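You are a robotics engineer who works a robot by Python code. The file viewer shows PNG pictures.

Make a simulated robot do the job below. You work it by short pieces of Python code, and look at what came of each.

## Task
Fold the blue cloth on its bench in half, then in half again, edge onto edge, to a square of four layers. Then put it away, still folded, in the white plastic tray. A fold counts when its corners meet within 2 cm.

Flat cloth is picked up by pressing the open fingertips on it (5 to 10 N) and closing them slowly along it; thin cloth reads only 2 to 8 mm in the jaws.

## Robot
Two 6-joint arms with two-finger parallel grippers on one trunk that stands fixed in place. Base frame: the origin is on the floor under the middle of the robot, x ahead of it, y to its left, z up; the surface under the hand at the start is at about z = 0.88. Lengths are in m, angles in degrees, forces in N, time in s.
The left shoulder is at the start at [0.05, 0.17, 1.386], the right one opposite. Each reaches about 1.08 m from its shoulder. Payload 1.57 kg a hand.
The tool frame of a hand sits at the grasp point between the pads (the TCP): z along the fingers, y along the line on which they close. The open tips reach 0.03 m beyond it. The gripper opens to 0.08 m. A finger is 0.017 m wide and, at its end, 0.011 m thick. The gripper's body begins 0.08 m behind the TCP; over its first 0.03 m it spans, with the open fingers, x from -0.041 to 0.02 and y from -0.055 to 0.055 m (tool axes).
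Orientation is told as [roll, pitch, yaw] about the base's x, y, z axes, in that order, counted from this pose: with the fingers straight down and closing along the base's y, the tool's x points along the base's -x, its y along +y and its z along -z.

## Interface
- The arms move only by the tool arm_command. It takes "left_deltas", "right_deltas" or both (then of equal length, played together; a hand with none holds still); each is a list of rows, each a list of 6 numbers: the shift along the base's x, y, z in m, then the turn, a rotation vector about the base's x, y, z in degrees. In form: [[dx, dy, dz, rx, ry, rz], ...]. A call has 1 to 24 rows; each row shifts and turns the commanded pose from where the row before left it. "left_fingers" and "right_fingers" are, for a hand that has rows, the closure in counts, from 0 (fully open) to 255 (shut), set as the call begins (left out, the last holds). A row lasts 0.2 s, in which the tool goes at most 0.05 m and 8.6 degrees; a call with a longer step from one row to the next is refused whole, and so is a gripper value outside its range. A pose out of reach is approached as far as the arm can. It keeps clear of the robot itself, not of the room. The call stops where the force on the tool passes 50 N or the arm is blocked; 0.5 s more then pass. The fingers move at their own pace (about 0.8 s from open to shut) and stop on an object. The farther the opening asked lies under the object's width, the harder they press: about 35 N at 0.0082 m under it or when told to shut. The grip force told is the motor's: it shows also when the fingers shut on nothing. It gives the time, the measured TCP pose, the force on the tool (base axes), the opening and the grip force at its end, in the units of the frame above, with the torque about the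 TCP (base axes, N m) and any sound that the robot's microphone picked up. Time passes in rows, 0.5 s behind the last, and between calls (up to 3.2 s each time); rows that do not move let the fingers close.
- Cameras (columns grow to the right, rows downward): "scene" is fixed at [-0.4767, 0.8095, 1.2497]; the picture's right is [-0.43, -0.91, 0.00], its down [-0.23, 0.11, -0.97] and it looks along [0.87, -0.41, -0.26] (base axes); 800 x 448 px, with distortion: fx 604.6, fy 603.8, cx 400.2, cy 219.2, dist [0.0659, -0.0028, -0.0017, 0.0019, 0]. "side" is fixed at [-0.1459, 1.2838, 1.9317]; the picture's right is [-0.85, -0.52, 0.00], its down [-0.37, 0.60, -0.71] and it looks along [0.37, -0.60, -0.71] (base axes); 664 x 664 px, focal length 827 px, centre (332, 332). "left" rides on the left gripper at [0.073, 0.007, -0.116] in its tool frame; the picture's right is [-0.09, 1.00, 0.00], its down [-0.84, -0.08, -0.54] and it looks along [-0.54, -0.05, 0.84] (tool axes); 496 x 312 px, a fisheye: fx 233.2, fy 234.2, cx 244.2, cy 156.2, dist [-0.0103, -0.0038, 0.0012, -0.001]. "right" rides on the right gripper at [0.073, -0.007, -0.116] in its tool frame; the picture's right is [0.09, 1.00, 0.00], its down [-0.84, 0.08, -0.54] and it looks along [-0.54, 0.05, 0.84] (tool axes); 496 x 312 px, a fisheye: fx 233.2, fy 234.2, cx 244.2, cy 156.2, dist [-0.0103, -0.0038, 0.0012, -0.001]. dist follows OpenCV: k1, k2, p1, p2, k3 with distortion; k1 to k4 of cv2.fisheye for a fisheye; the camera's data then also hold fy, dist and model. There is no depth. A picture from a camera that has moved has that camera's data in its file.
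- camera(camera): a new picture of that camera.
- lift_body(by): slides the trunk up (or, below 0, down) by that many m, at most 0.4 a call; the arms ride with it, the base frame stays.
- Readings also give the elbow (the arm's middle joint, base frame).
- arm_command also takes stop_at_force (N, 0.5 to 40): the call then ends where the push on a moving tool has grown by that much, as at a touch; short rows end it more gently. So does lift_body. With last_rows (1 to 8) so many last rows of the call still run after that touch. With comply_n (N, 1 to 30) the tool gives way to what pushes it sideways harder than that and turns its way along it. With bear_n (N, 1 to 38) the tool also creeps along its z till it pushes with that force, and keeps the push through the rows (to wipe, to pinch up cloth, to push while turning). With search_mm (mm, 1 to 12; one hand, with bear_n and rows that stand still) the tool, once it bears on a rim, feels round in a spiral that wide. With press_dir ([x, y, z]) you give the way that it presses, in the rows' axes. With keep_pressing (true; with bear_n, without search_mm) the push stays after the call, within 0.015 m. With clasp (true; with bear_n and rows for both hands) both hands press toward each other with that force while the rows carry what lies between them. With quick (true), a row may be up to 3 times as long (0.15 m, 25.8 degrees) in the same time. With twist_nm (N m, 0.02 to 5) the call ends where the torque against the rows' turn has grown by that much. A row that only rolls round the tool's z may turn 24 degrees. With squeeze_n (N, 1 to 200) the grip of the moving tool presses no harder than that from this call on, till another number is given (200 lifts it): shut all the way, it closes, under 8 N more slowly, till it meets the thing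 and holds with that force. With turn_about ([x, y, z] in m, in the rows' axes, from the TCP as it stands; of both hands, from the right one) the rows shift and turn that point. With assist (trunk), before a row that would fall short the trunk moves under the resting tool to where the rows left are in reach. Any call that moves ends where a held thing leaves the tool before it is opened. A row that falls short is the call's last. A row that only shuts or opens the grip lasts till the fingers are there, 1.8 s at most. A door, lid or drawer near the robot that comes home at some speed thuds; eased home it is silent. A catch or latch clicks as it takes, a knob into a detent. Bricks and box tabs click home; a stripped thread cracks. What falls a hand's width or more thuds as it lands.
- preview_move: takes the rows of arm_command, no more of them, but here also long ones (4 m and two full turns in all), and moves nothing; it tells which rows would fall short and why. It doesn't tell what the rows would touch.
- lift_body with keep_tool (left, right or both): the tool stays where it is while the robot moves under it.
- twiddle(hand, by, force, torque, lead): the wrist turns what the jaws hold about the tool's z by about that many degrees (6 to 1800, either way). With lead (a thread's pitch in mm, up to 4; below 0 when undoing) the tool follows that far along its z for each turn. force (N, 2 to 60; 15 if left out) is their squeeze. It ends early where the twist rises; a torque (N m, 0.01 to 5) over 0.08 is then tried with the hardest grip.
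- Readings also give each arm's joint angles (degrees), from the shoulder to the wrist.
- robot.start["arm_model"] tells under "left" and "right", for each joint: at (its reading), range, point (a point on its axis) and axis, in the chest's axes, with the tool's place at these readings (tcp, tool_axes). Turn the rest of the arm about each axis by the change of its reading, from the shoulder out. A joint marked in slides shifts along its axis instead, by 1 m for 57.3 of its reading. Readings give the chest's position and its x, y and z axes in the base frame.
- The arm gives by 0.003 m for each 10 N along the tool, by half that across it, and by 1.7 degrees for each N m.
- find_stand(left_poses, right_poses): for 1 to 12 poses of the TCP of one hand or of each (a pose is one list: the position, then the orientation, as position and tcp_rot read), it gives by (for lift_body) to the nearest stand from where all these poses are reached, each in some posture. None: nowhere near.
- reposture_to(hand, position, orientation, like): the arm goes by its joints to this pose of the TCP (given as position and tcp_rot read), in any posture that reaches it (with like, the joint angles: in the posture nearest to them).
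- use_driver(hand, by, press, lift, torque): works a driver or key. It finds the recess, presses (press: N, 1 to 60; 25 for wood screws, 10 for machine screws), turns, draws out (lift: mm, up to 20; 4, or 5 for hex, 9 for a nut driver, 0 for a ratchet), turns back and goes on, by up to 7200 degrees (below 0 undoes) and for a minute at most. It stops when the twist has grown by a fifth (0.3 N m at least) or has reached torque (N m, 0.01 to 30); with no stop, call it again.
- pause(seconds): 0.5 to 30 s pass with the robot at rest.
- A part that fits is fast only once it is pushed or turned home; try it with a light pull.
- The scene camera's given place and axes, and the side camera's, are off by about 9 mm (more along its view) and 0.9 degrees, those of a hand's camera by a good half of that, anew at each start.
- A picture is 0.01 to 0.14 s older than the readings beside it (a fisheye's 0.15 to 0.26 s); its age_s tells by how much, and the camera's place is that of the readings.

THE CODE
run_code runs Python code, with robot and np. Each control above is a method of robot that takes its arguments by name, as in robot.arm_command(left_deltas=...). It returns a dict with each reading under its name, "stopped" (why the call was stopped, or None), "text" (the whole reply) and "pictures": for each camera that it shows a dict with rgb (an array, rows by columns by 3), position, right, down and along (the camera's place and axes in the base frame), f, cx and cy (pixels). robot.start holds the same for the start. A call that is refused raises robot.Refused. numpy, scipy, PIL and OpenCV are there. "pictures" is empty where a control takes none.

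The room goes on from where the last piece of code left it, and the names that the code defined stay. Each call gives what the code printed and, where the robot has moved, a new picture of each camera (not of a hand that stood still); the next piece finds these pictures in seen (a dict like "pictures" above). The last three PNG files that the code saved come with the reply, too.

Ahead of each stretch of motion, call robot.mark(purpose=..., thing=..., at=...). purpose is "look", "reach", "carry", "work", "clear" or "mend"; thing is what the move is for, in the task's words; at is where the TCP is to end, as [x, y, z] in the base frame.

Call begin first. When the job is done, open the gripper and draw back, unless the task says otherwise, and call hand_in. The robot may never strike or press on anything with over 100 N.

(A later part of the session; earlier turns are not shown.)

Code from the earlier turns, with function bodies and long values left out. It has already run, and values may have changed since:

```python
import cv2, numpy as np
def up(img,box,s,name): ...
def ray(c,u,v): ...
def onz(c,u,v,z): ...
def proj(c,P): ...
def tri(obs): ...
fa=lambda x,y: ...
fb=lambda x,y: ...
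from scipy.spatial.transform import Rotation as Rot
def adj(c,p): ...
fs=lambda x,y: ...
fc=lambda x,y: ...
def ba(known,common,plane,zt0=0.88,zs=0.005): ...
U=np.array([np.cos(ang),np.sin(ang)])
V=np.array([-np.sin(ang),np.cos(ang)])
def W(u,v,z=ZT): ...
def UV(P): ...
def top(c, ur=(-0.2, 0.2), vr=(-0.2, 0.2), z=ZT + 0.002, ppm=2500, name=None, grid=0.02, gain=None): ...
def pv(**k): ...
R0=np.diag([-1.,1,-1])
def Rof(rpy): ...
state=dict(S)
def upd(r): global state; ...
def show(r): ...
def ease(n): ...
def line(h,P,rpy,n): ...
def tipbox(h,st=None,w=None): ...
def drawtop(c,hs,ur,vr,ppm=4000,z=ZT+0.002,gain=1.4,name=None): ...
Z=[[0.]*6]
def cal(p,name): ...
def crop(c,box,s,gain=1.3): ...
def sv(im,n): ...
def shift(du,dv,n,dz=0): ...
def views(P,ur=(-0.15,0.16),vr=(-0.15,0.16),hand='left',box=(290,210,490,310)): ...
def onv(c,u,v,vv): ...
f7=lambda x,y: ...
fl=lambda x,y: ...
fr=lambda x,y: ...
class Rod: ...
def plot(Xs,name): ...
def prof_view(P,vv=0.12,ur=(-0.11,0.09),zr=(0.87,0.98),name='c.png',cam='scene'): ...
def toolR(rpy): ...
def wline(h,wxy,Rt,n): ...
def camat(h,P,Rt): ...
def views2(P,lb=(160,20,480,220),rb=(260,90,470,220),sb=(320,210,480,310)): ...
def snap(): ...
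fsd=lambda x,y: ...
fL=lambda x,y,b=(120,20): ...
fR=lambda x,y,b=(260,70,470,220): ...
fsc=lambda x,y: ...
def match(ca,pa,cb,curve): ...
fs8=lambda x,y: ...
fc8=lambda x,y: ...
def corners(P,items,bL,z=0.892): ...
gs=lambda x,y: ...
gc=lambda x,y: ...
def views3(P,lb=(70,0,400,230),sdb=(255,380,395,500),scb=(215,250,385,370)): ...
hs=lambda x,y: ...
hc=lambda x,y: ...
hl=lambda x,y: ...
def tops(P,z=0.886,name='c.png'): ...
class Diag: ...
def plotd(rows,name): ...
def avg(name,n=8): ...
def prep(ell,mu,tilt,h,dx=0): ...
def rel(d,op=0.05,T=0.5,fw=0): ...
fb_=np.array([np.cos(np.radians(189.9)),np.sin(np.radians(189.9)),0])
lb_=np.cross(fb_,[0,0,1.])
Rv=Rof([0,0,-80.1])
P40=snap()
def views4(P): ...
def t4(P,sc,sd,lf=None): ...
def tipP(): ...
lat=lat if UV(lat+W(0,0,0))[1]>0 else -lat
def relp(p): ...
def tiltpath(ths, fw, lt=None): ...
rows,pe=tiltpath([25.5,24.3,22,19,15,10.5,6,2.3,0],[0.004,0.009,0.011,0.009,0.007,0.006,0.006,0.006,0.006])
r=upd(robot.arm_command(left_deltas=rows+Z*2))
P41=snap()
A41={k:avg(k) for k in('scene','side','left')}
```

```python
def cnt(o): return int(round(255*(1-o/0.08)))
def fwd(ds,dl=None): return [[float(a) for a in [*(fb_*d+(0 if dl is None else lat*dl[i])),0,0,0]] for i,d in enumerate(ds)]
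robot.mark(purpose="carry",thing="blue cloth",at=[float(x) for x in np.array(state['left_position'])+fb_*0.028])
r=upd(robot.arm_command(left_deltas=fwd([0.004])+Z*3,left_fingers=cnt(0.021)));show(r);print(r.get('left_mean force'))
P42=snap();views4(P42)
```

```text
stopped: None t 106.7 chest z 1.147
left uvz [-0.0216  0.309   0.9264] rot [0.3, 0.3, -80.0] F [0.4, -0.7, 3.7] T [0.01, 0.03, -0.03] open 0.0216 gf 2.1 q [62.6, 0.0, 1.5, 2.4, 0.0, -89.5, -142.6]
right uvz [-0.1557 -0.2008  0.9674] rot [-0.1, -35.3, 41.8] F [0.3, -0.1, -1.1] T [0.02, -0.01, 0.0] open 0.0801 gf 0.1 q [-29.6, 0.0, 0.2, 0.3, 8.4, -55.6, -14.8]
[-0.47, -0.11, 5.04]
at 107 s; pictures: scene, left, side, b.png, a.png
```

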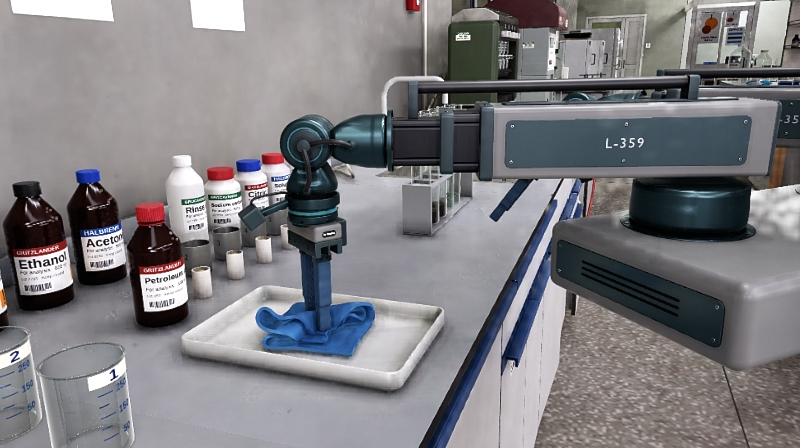

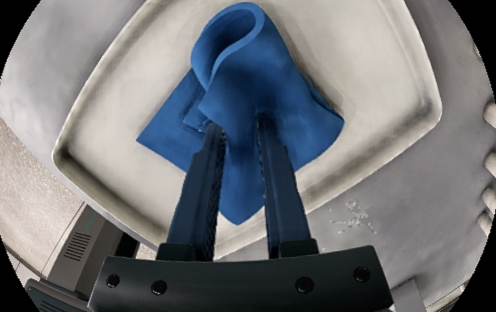

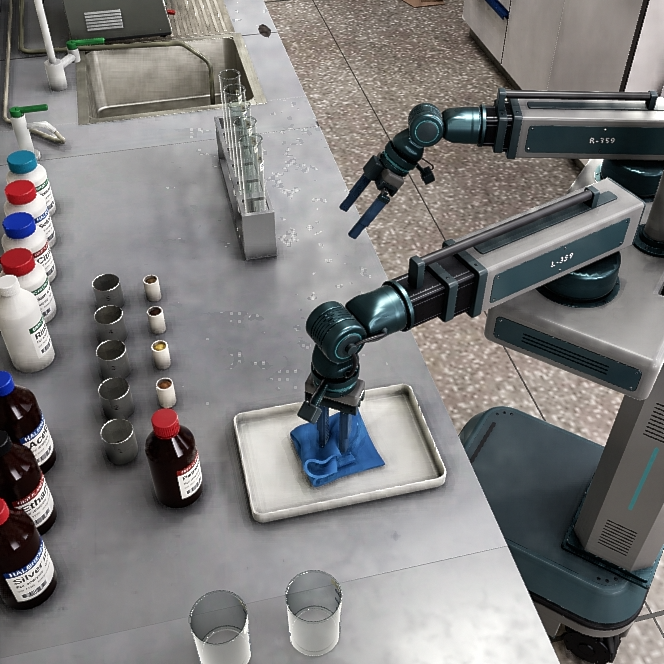

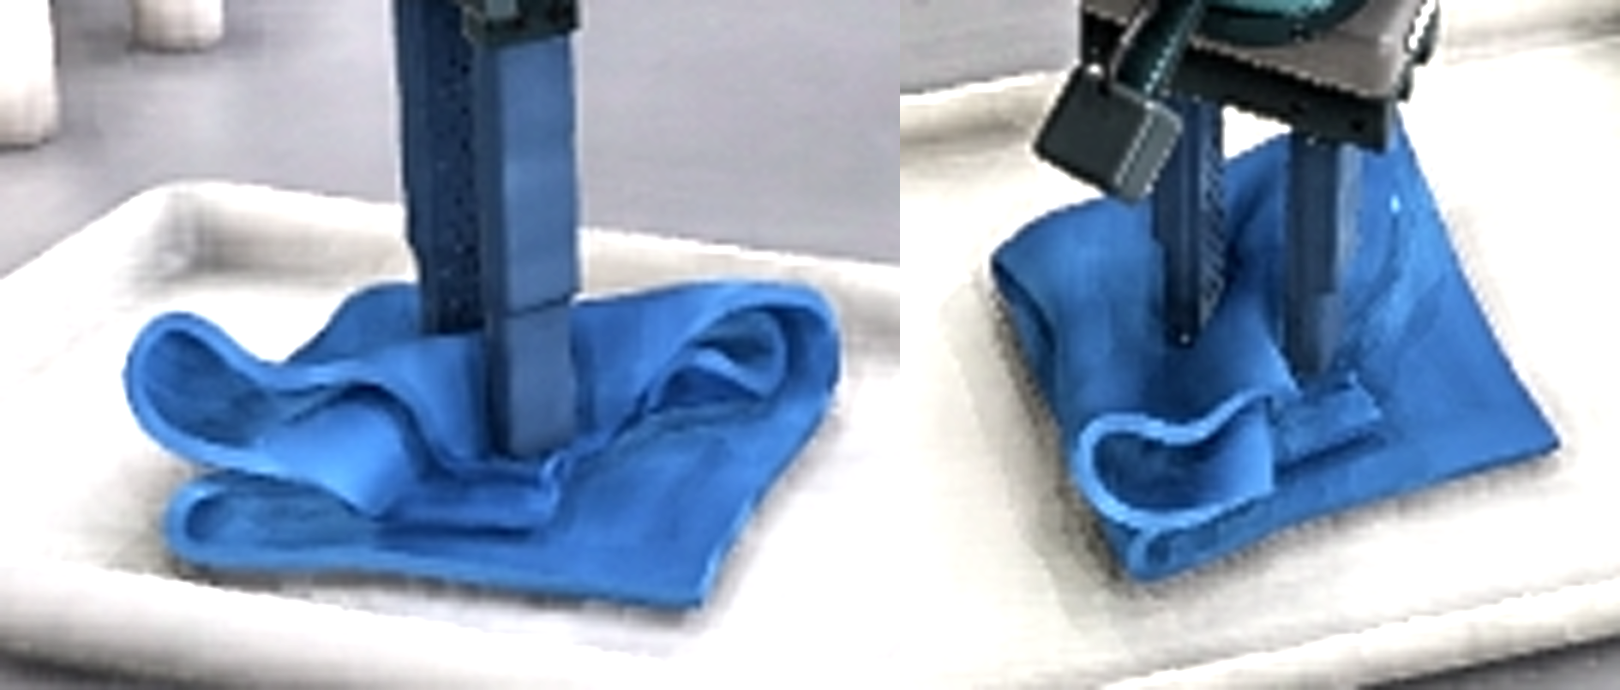

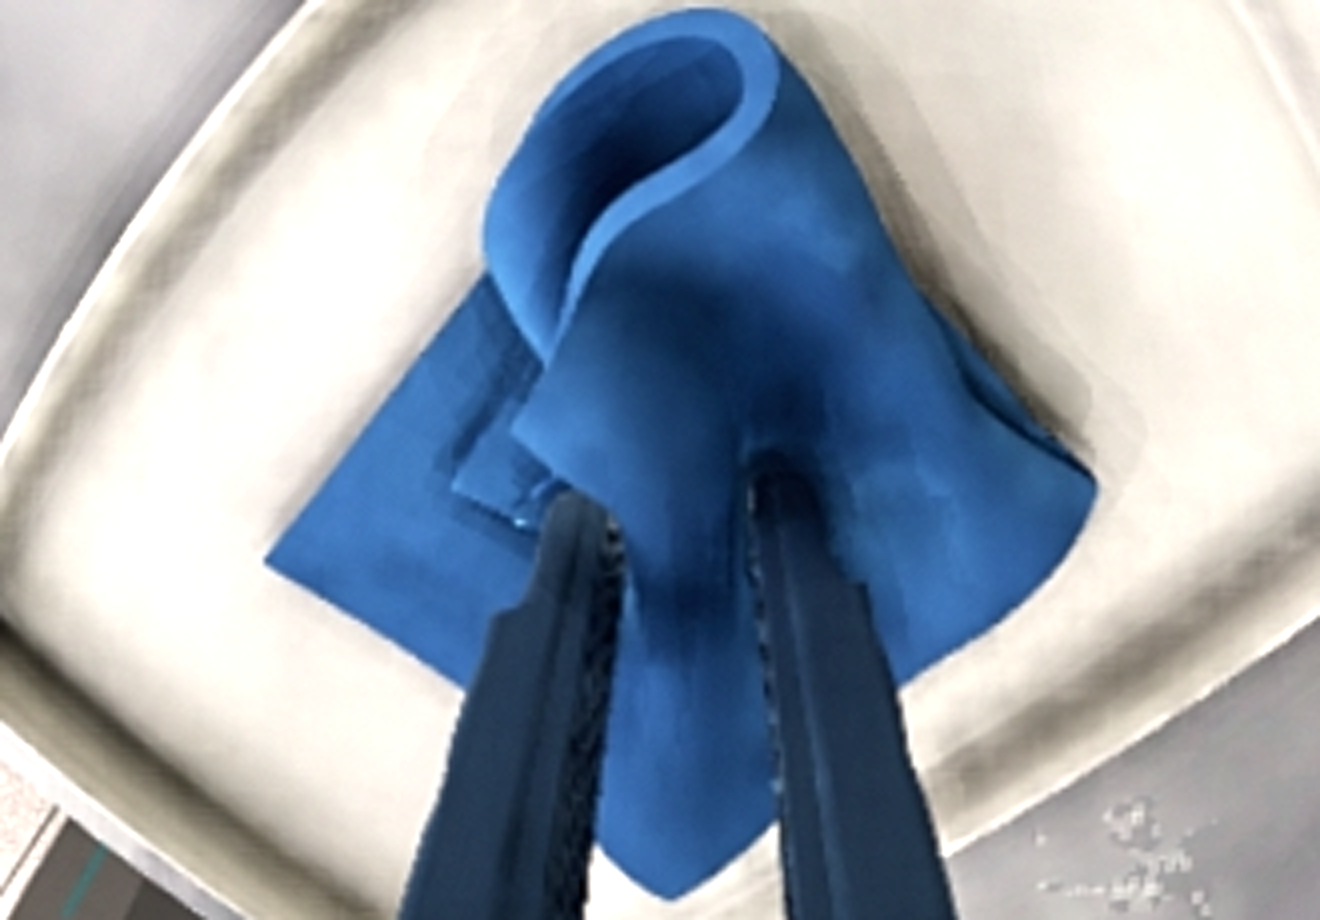

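```python
print('tips',UV(tipP()))
for nm,sc,sd,lf in[('L3',(550,520),(1380,415),(452,488)),('L4',(552,470),(1352,378),(520,523)),('c1',(700,607),(1560,446),(265,562))]:
    p,e=t4(P42,sc,sd,lf);print(nm,UV(p),relp(p),e)
A42={k:avg(k) for k in('scene','side','left')}
sv(np.hstack([crop(A42['scene'],(280,300,365,360),11,1.3),crop(A42['side'],(310,425,370,485),11,1.3)]),'b.png')
sv(crop(A42['left'],(160,70,290,170),10,1.8),'a.png')
```

```text
tips [-0.0213  0.309   0.8964]
L3 [-0.0531  0.3381  0.8901] [ 0.0423  0.0082 -0.0063] [0.0002, 0.0006, 0.0006]
L4 [-0.0468  0.3266  0.8944] [ 0.0309  0.0017 -0.002 ] [0.001, 0.0014, 0.0007]
c1 [-0.0981  0.3519  0.8855] [ 0.0878 -0.0035 -0.0109] [0.001, 0.0006, 0.0016]
at 107 s; pictures: b.png, a.png
```

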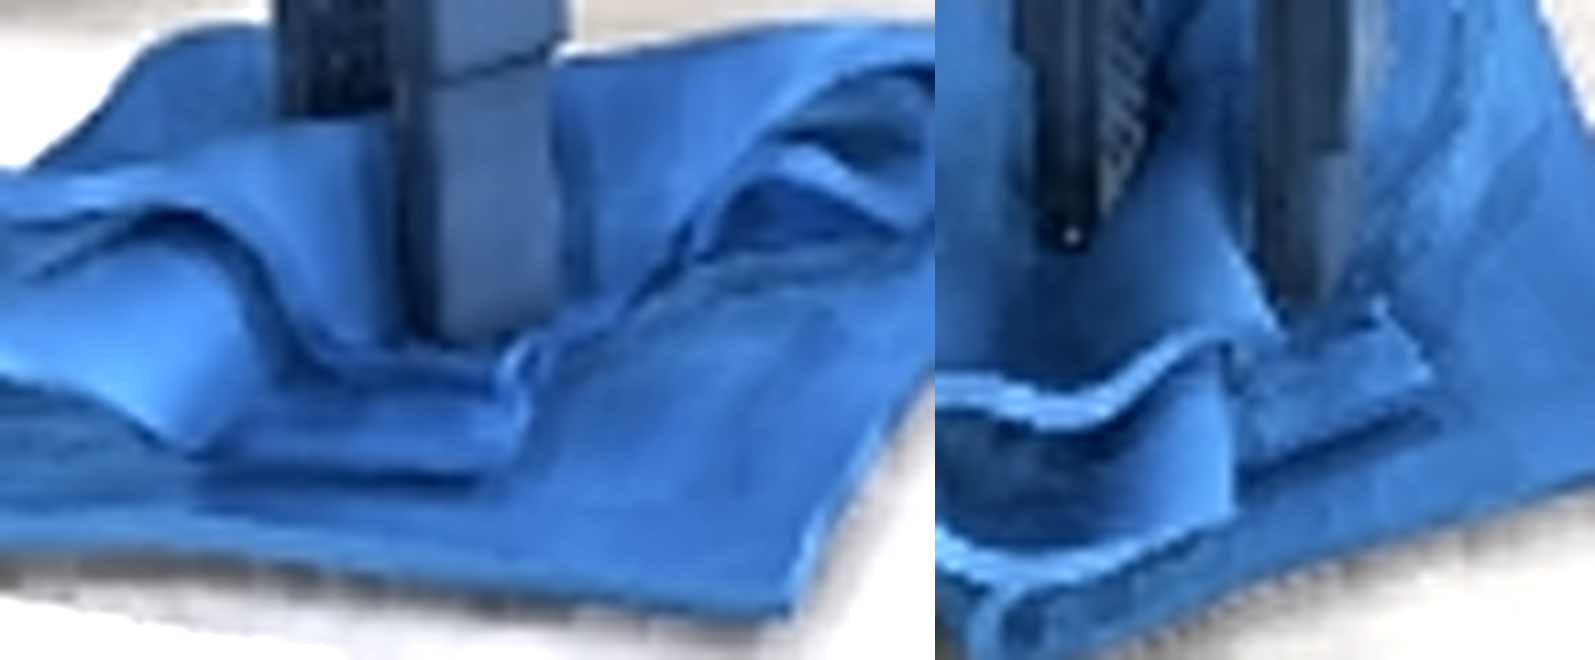

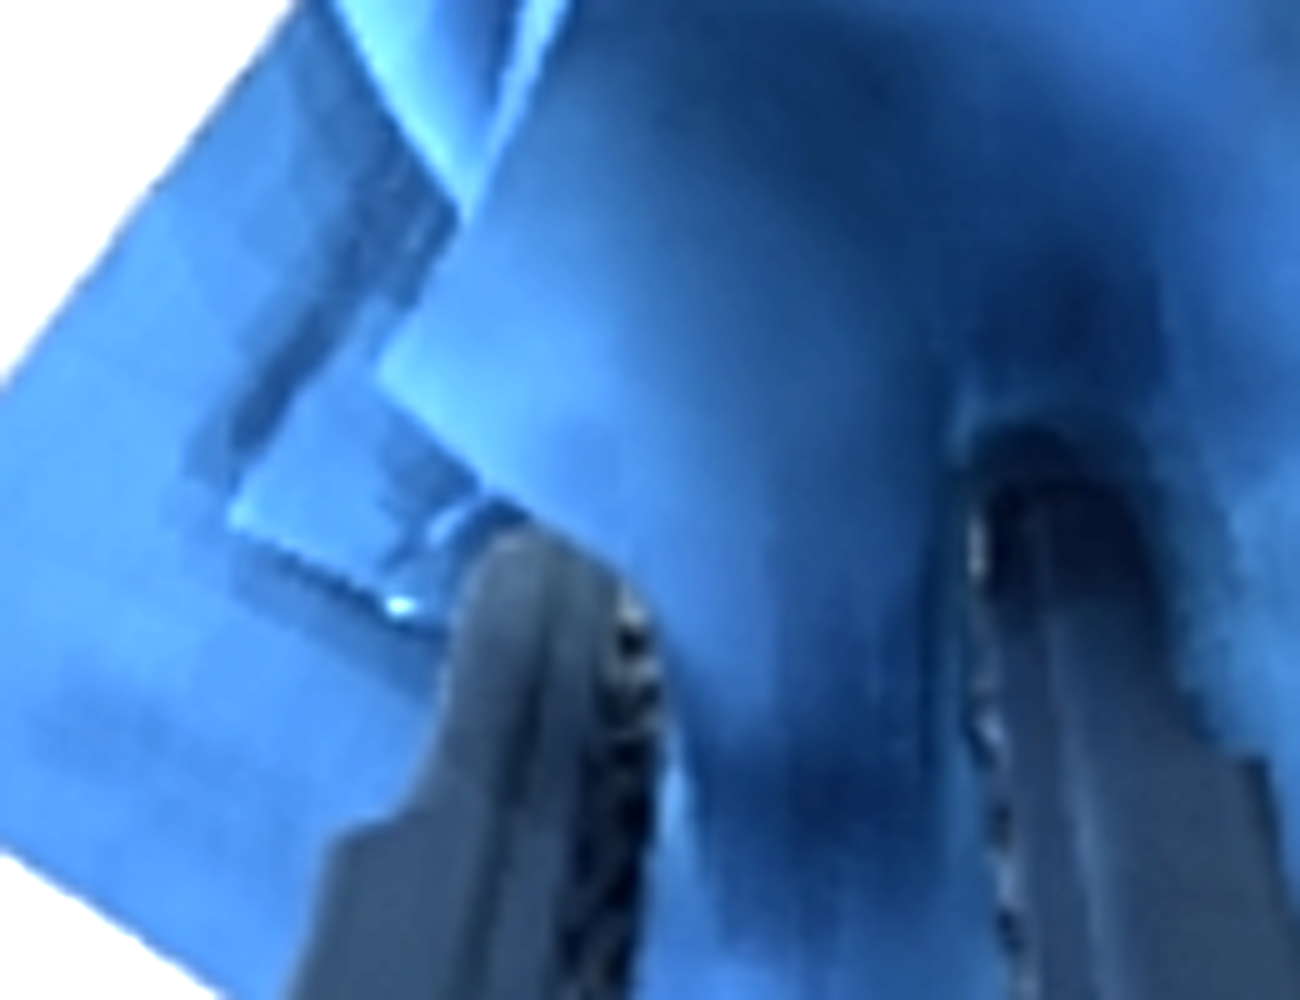

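```python
r=upd(robot.arm_command(left_deltas=fwd([0.008,0.004])+Z*3,left_fingers=cnt(0.044)));show(r);print(r.get('left_mean force'))
P43={k:avg(k,4) for k in('scene','side','left')};views4(P43)
```

```text
stopped: None t 107.8 chest z 1.147
left uvz [-0.0331  0.3154  0.9266] rot [0.2, -0.1, -79.8] F [-0.6, -0.3, 3.9] T [-0.01, -0.07, -0.01] open 0.0435 gf 0.2 q [64.0, 0.0, 1.3, 2.2, 0.2, -89.9, -143.9]
right uvz [-0.1557 -0.2007  0.9674] rot [-0.1, -35.3, 41.8] F [0.0, 0.0, 0.0] T [0.03, 0.02, -0.01] open 0.0801 gf 0.1 q [-29.6, 0.0, 0.2, 0.3, 8.4, -55.6, -14.8]
[-0.56, -0.95, 3.8]
at 108 s; pictures: scene, left, side, b.png, a.png
```

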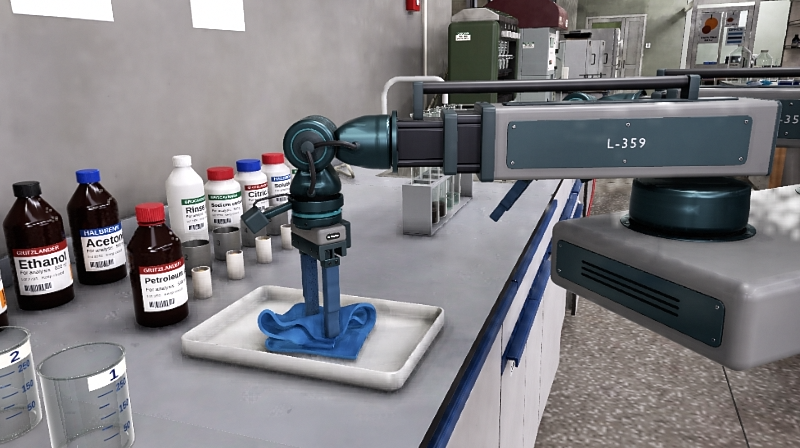

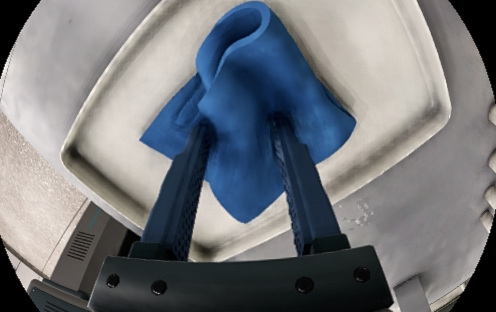

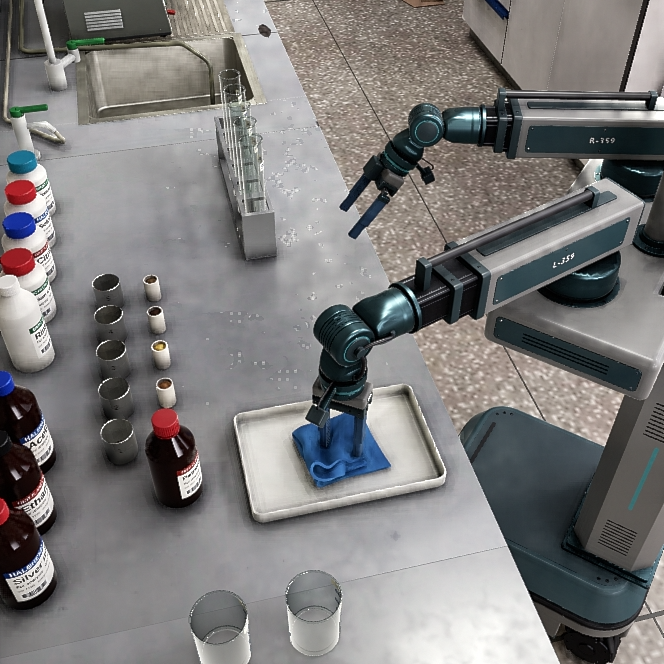

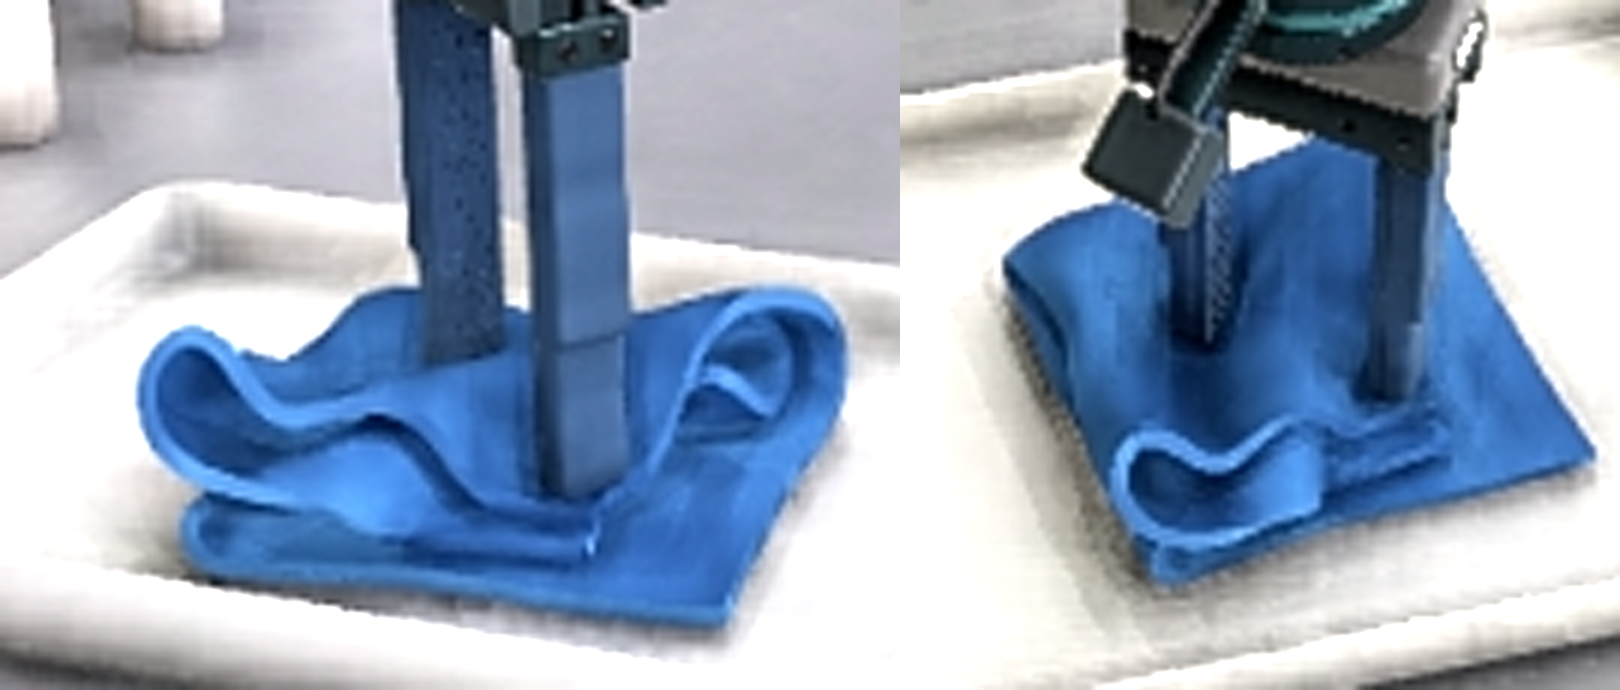

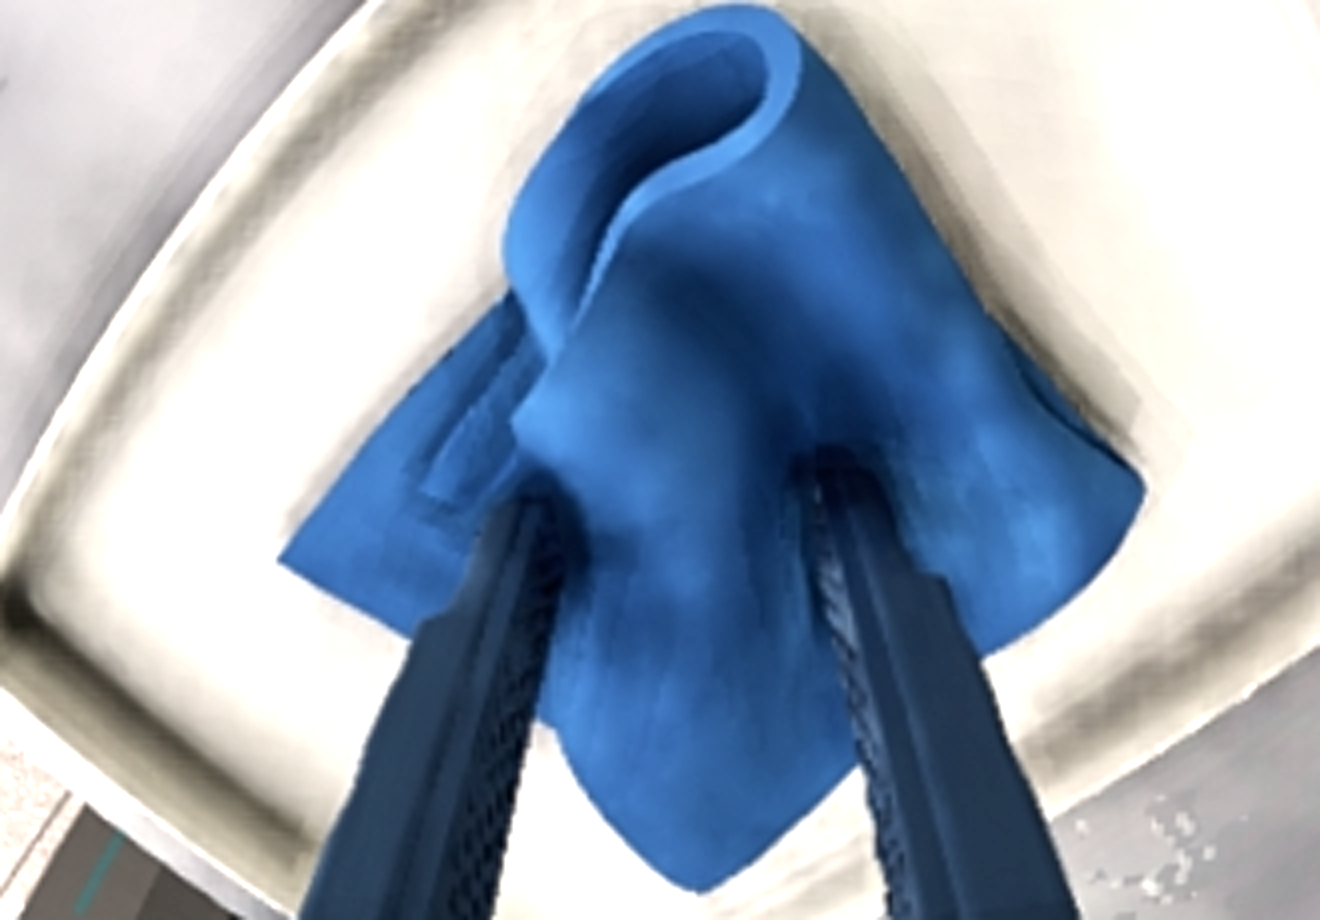

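```python
print('tips',UV(tipP()))
for nm,sc,sd,lf in[('L3',(592,555),(1447,450),(420,492)),('L4',(595,515),(1428,412),(470,525)),('c1',(726,622),(1595,458),(280,558))]:
    p,e=t4(P43,sc,sd,lf);print(nm,UV(p),relp(p),e)
sv(np.hstack([crop(P43['scene'],(285,300,370,365),11,1.3),crop(P43['side'],(330,425,395,490),11,1.3)]),'b.png')
tops(P43,0.89)
```

```text
tips [-0.033   0.3153  0.8966]
L3 [-0.0693  0.3498  0.8895] [ 0.049   0.0104 -0.0071] [0.0009, 0.0022, 0.0013]
L4 [-0.0652  0.3399  0.8934] [ 0.0403  0.0042 -0.0032] [0.0007, 0.0016, 0.0009]
c1 [-0.1063  0.3577  0.886 ] [ 0.0846 -0.0021 -0.0106] [0.0001, 0.0007, 0.0008]
at 108 s; pictures: b.png, c.png
```

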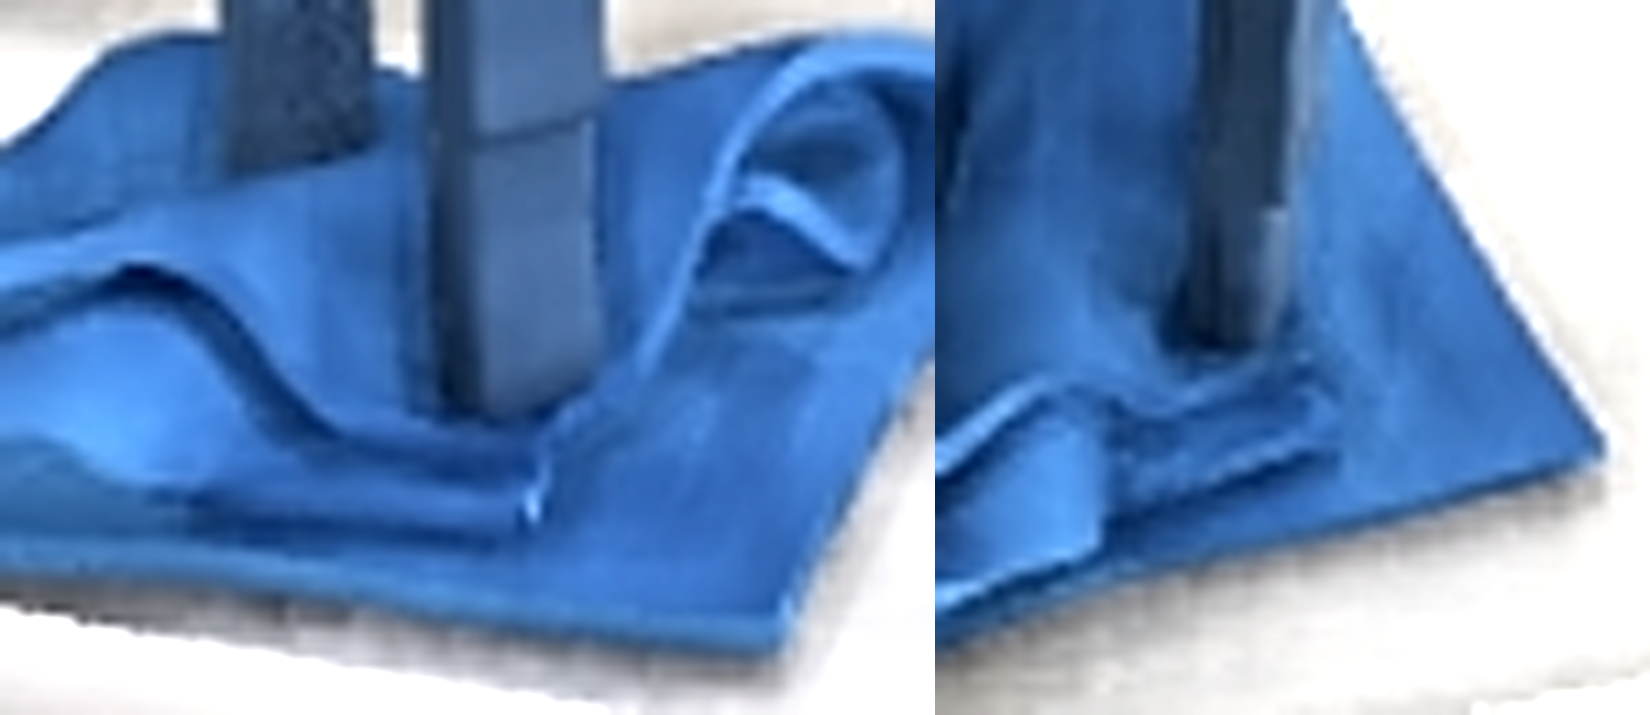

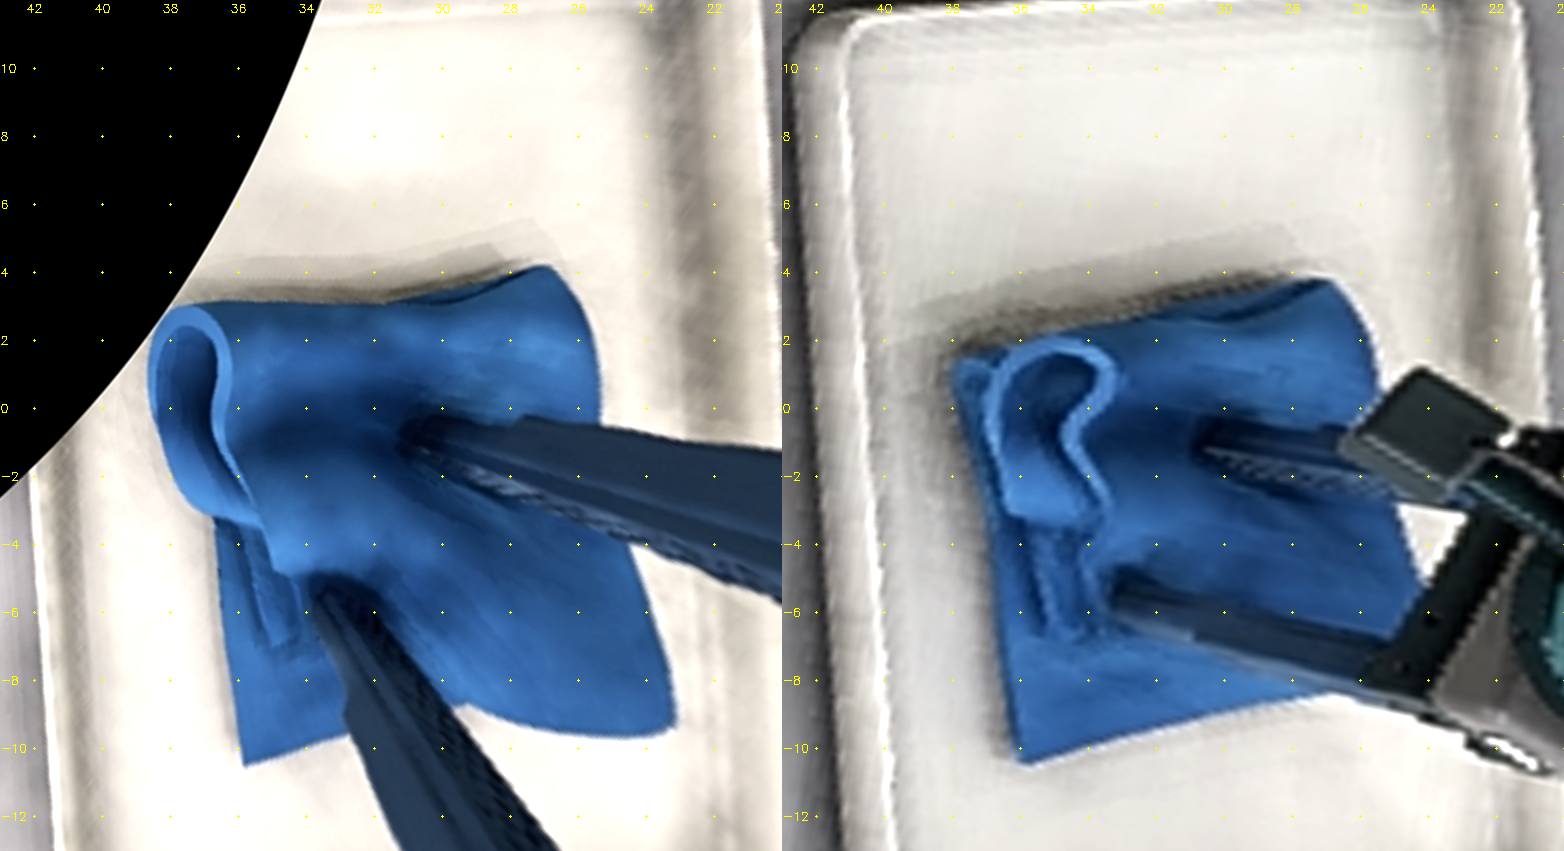

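```python
robot.mark(purpose="carry",thing="blue cloth",at=[float(x) for x in np.array(state['left_position'])+fb_*0.017])
r=upd(robot.arm_command(left_deltas=fwd([0,0.007,0.007,0.003])+Z*2,left_fingers=cnt(0.070)));show(r);print(r.get('left_mean force'))
P44={k:avg(k,4) for k in('scene','side','left')};views4(P44);tops(P44,0.89)
```

```text
stopped: None t 109.6 chest z 1.147
left uvz [-0.0468  0.3233  0.9271] rot [0.4, -0.1, -79.9] F [1.6, -0.4, 2.7] T [0.03, -0.14, -0.01] open 0.0703 gf 0.7 q [65.8, 0.0, 1.0, 1.9, 0.4, -89.8, -145.7]
right uvz [-0.1556 -0.2008  0.9674] rot [-0.1, -35.3, 41.8] F [-0.7, -0.7, 0.2] T [-0.02, -0.03, 0.0] open 0.0801 gf 0.1 q [-29.6, 0.0, 0.2, 0.3, 8.4, -55.6, -14.8]
[1.08, -0.19, 2.59]
at 110 s; pictures: scene, left, side, b.png, a.png, c.png
```

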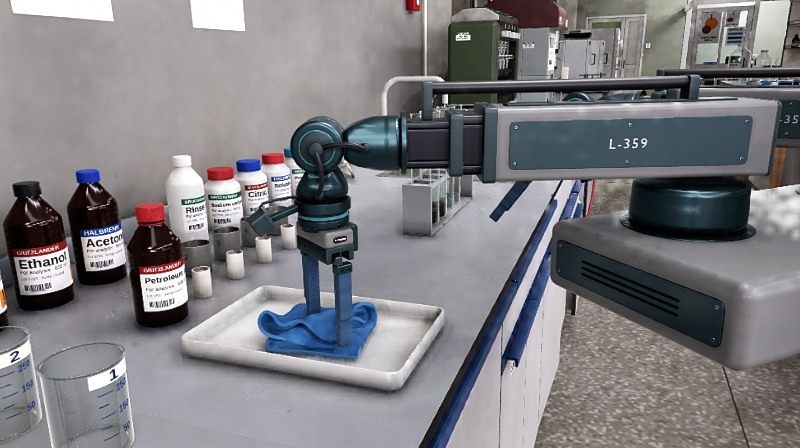

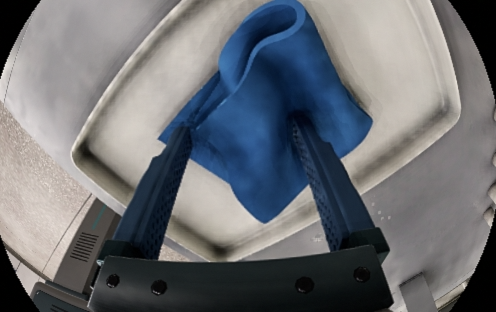

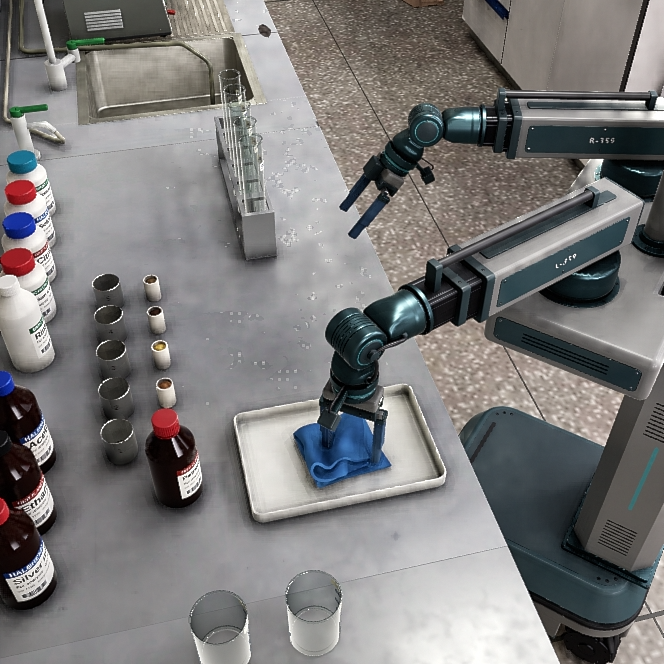

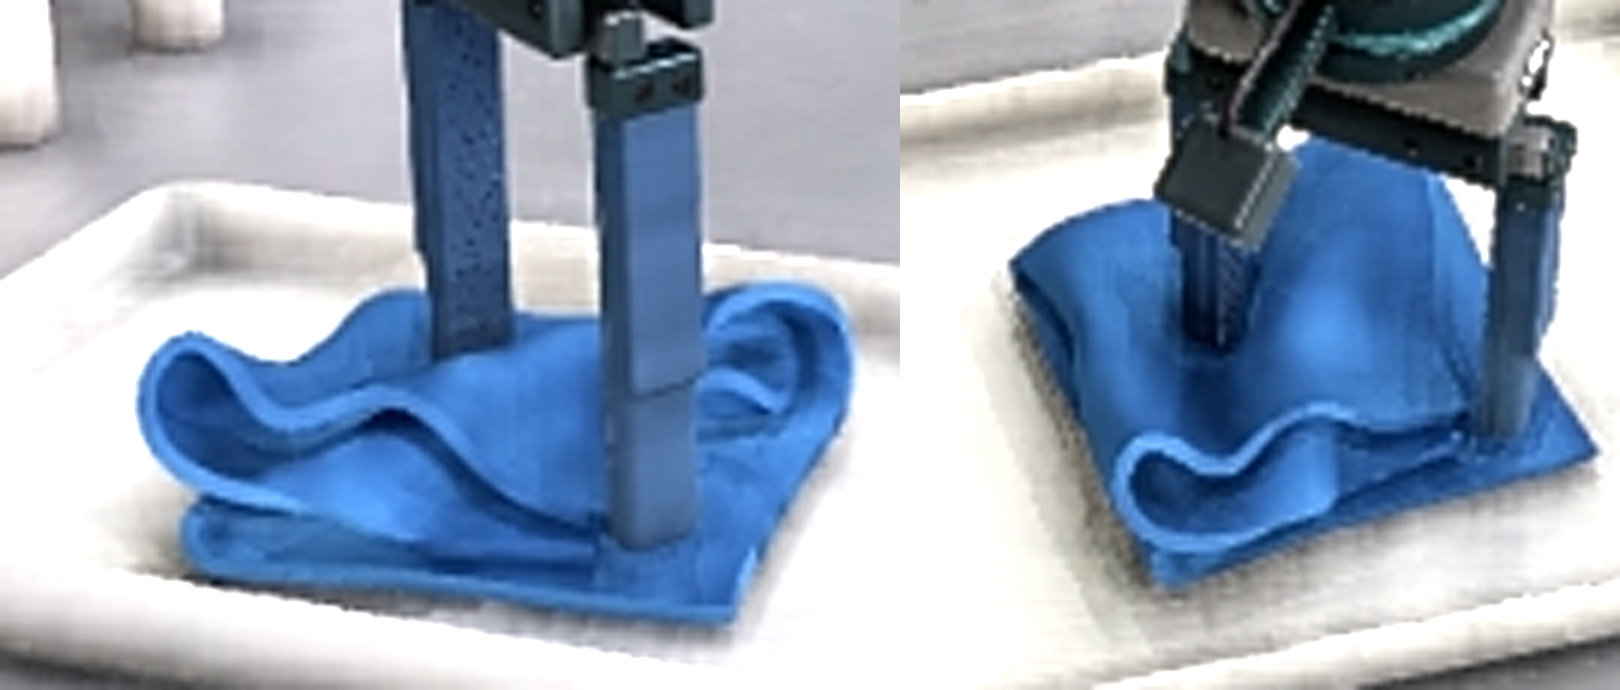

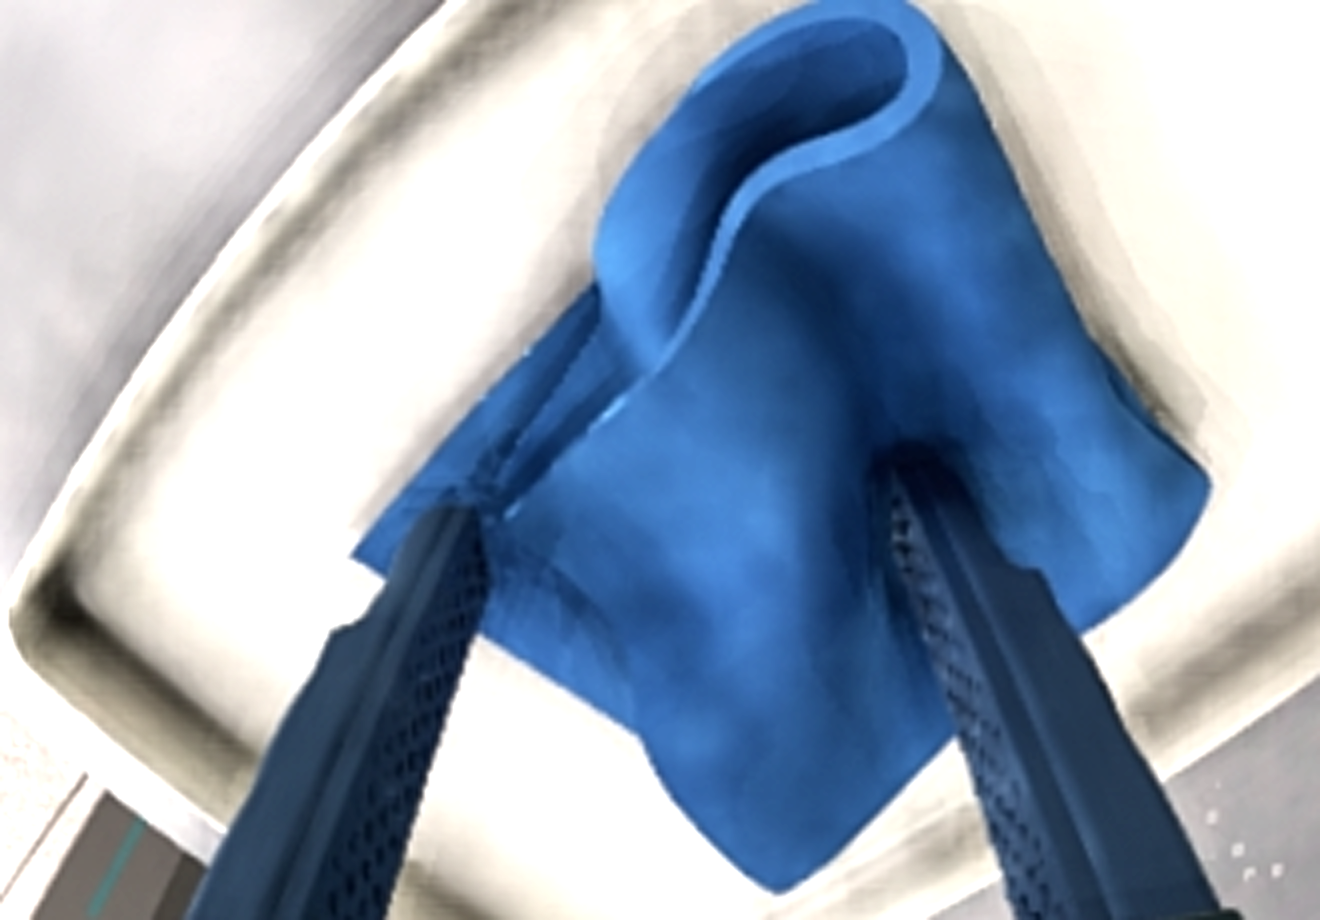

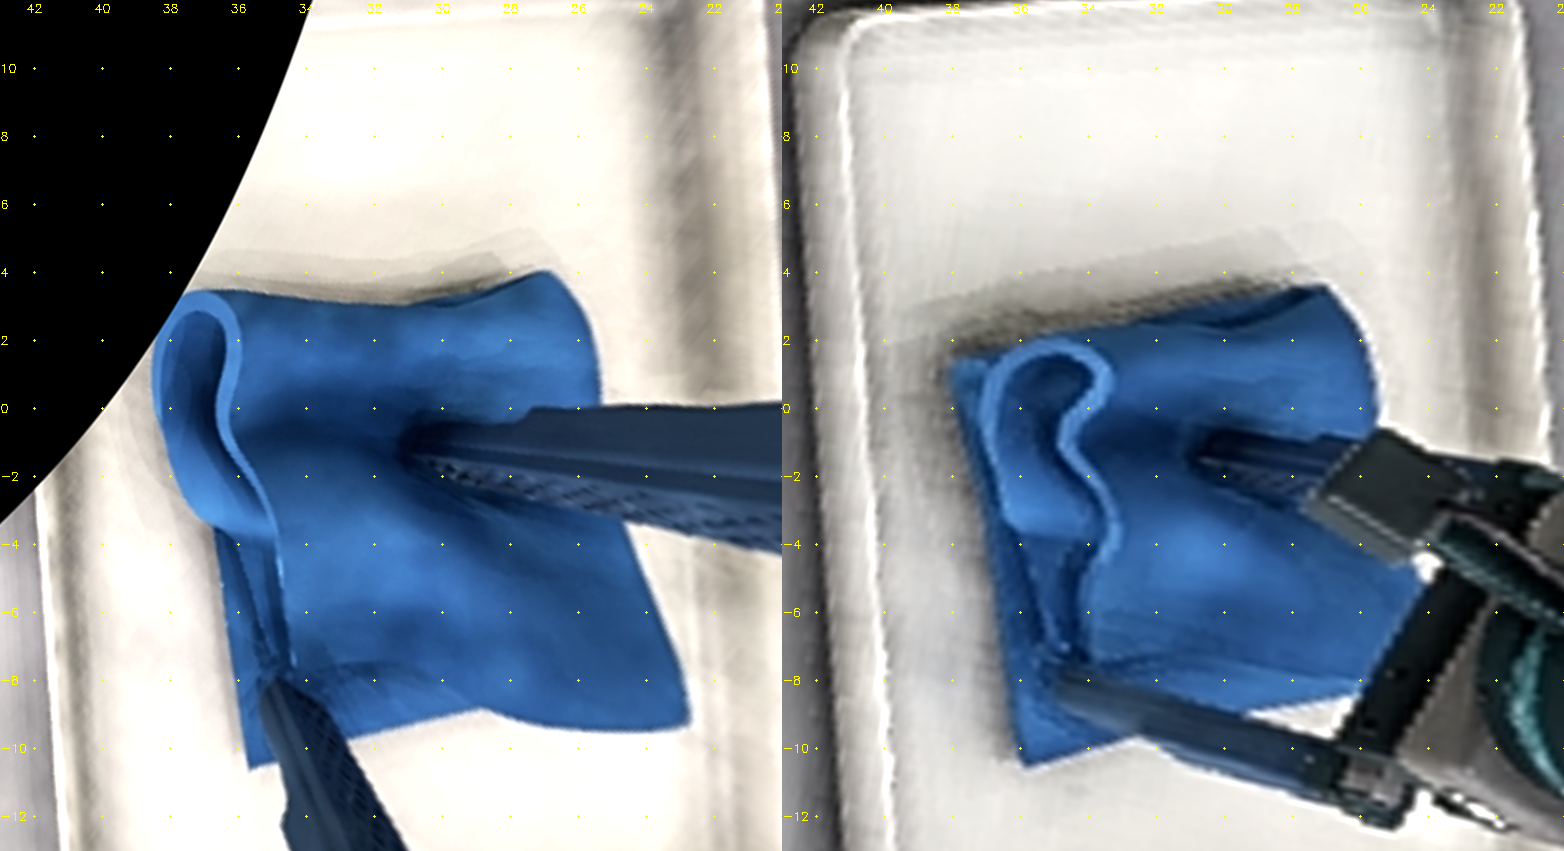

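```python
print('tips',UV(tipP()))
for nm,sc,sd,lf in[('L3',(600,562),(1462,447),(478,492)),('L4',(605,535),(1470,420),(495,525)),('c1',(733,622),(1597,458),(353,555))]:
    p,e=t4(P44,sc,sd,lf);print(nm,UV(p),relp(p),e)
robot.mark(purpose="mend",thing="blue cloth",at=[float(x) for x in np.array(state['left_position'])+np.array([*(-0.0112*U+0.0043*V),0])])
r=upd(robot.arm_command(left_deltas=shift(-0.0112,0.0043,3)+Z*2));show(r);print(r.get('left_mean force'))
P45={k:avg(k,4) for k in('scene','side','left')};views4(P45);tops(P45,0.89)
```

```text
tips [-0.0466  0.3232  0.8971]
L3 [-0.0734  0.3513  0.8907] [ 0.0376  0.01   -0.0064] [0.0006, 0.0021, 0.0025]
L4 [-0.0741  0.3467  0.8953] [ 0.0357  0.0057 -0.0018] [0.0021, 0.0008, 0.0025]
c1 [-0.1073  0.3563  0.8853] [ 0.069  -0.0035 -0.0118] [0.0001, 0.0014, 0.0015]
stopped: None t 110.7 chest z 1.147
left uvz [-0.0584  0.3283  0.9271] rot [0.4, -0.1, -79.9] F [0.5, 1.6, 2.2] T [0.05, -0.14, 0.03] open 0.0703 gf 0.6 q [67.0, 0.0, 0.8, 1.7, 0.4, -89.8, -146.9]
right uvz [-0.1556 -0.2007  0.9674] rot [-0.1, -35.3, 41.8] F [0.8, 0.7, -0.1] T [-0.01, 0.0, -0.03] open 0.0801 gf 0.0 q [-29.6, 0.0, 0.2, 0.3, 8.4, -55.6, -14.8]
[0.91, 0.33, 2.46]
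at 111 s; pictures: scene, left, side, b.png, a.png, c.png
```

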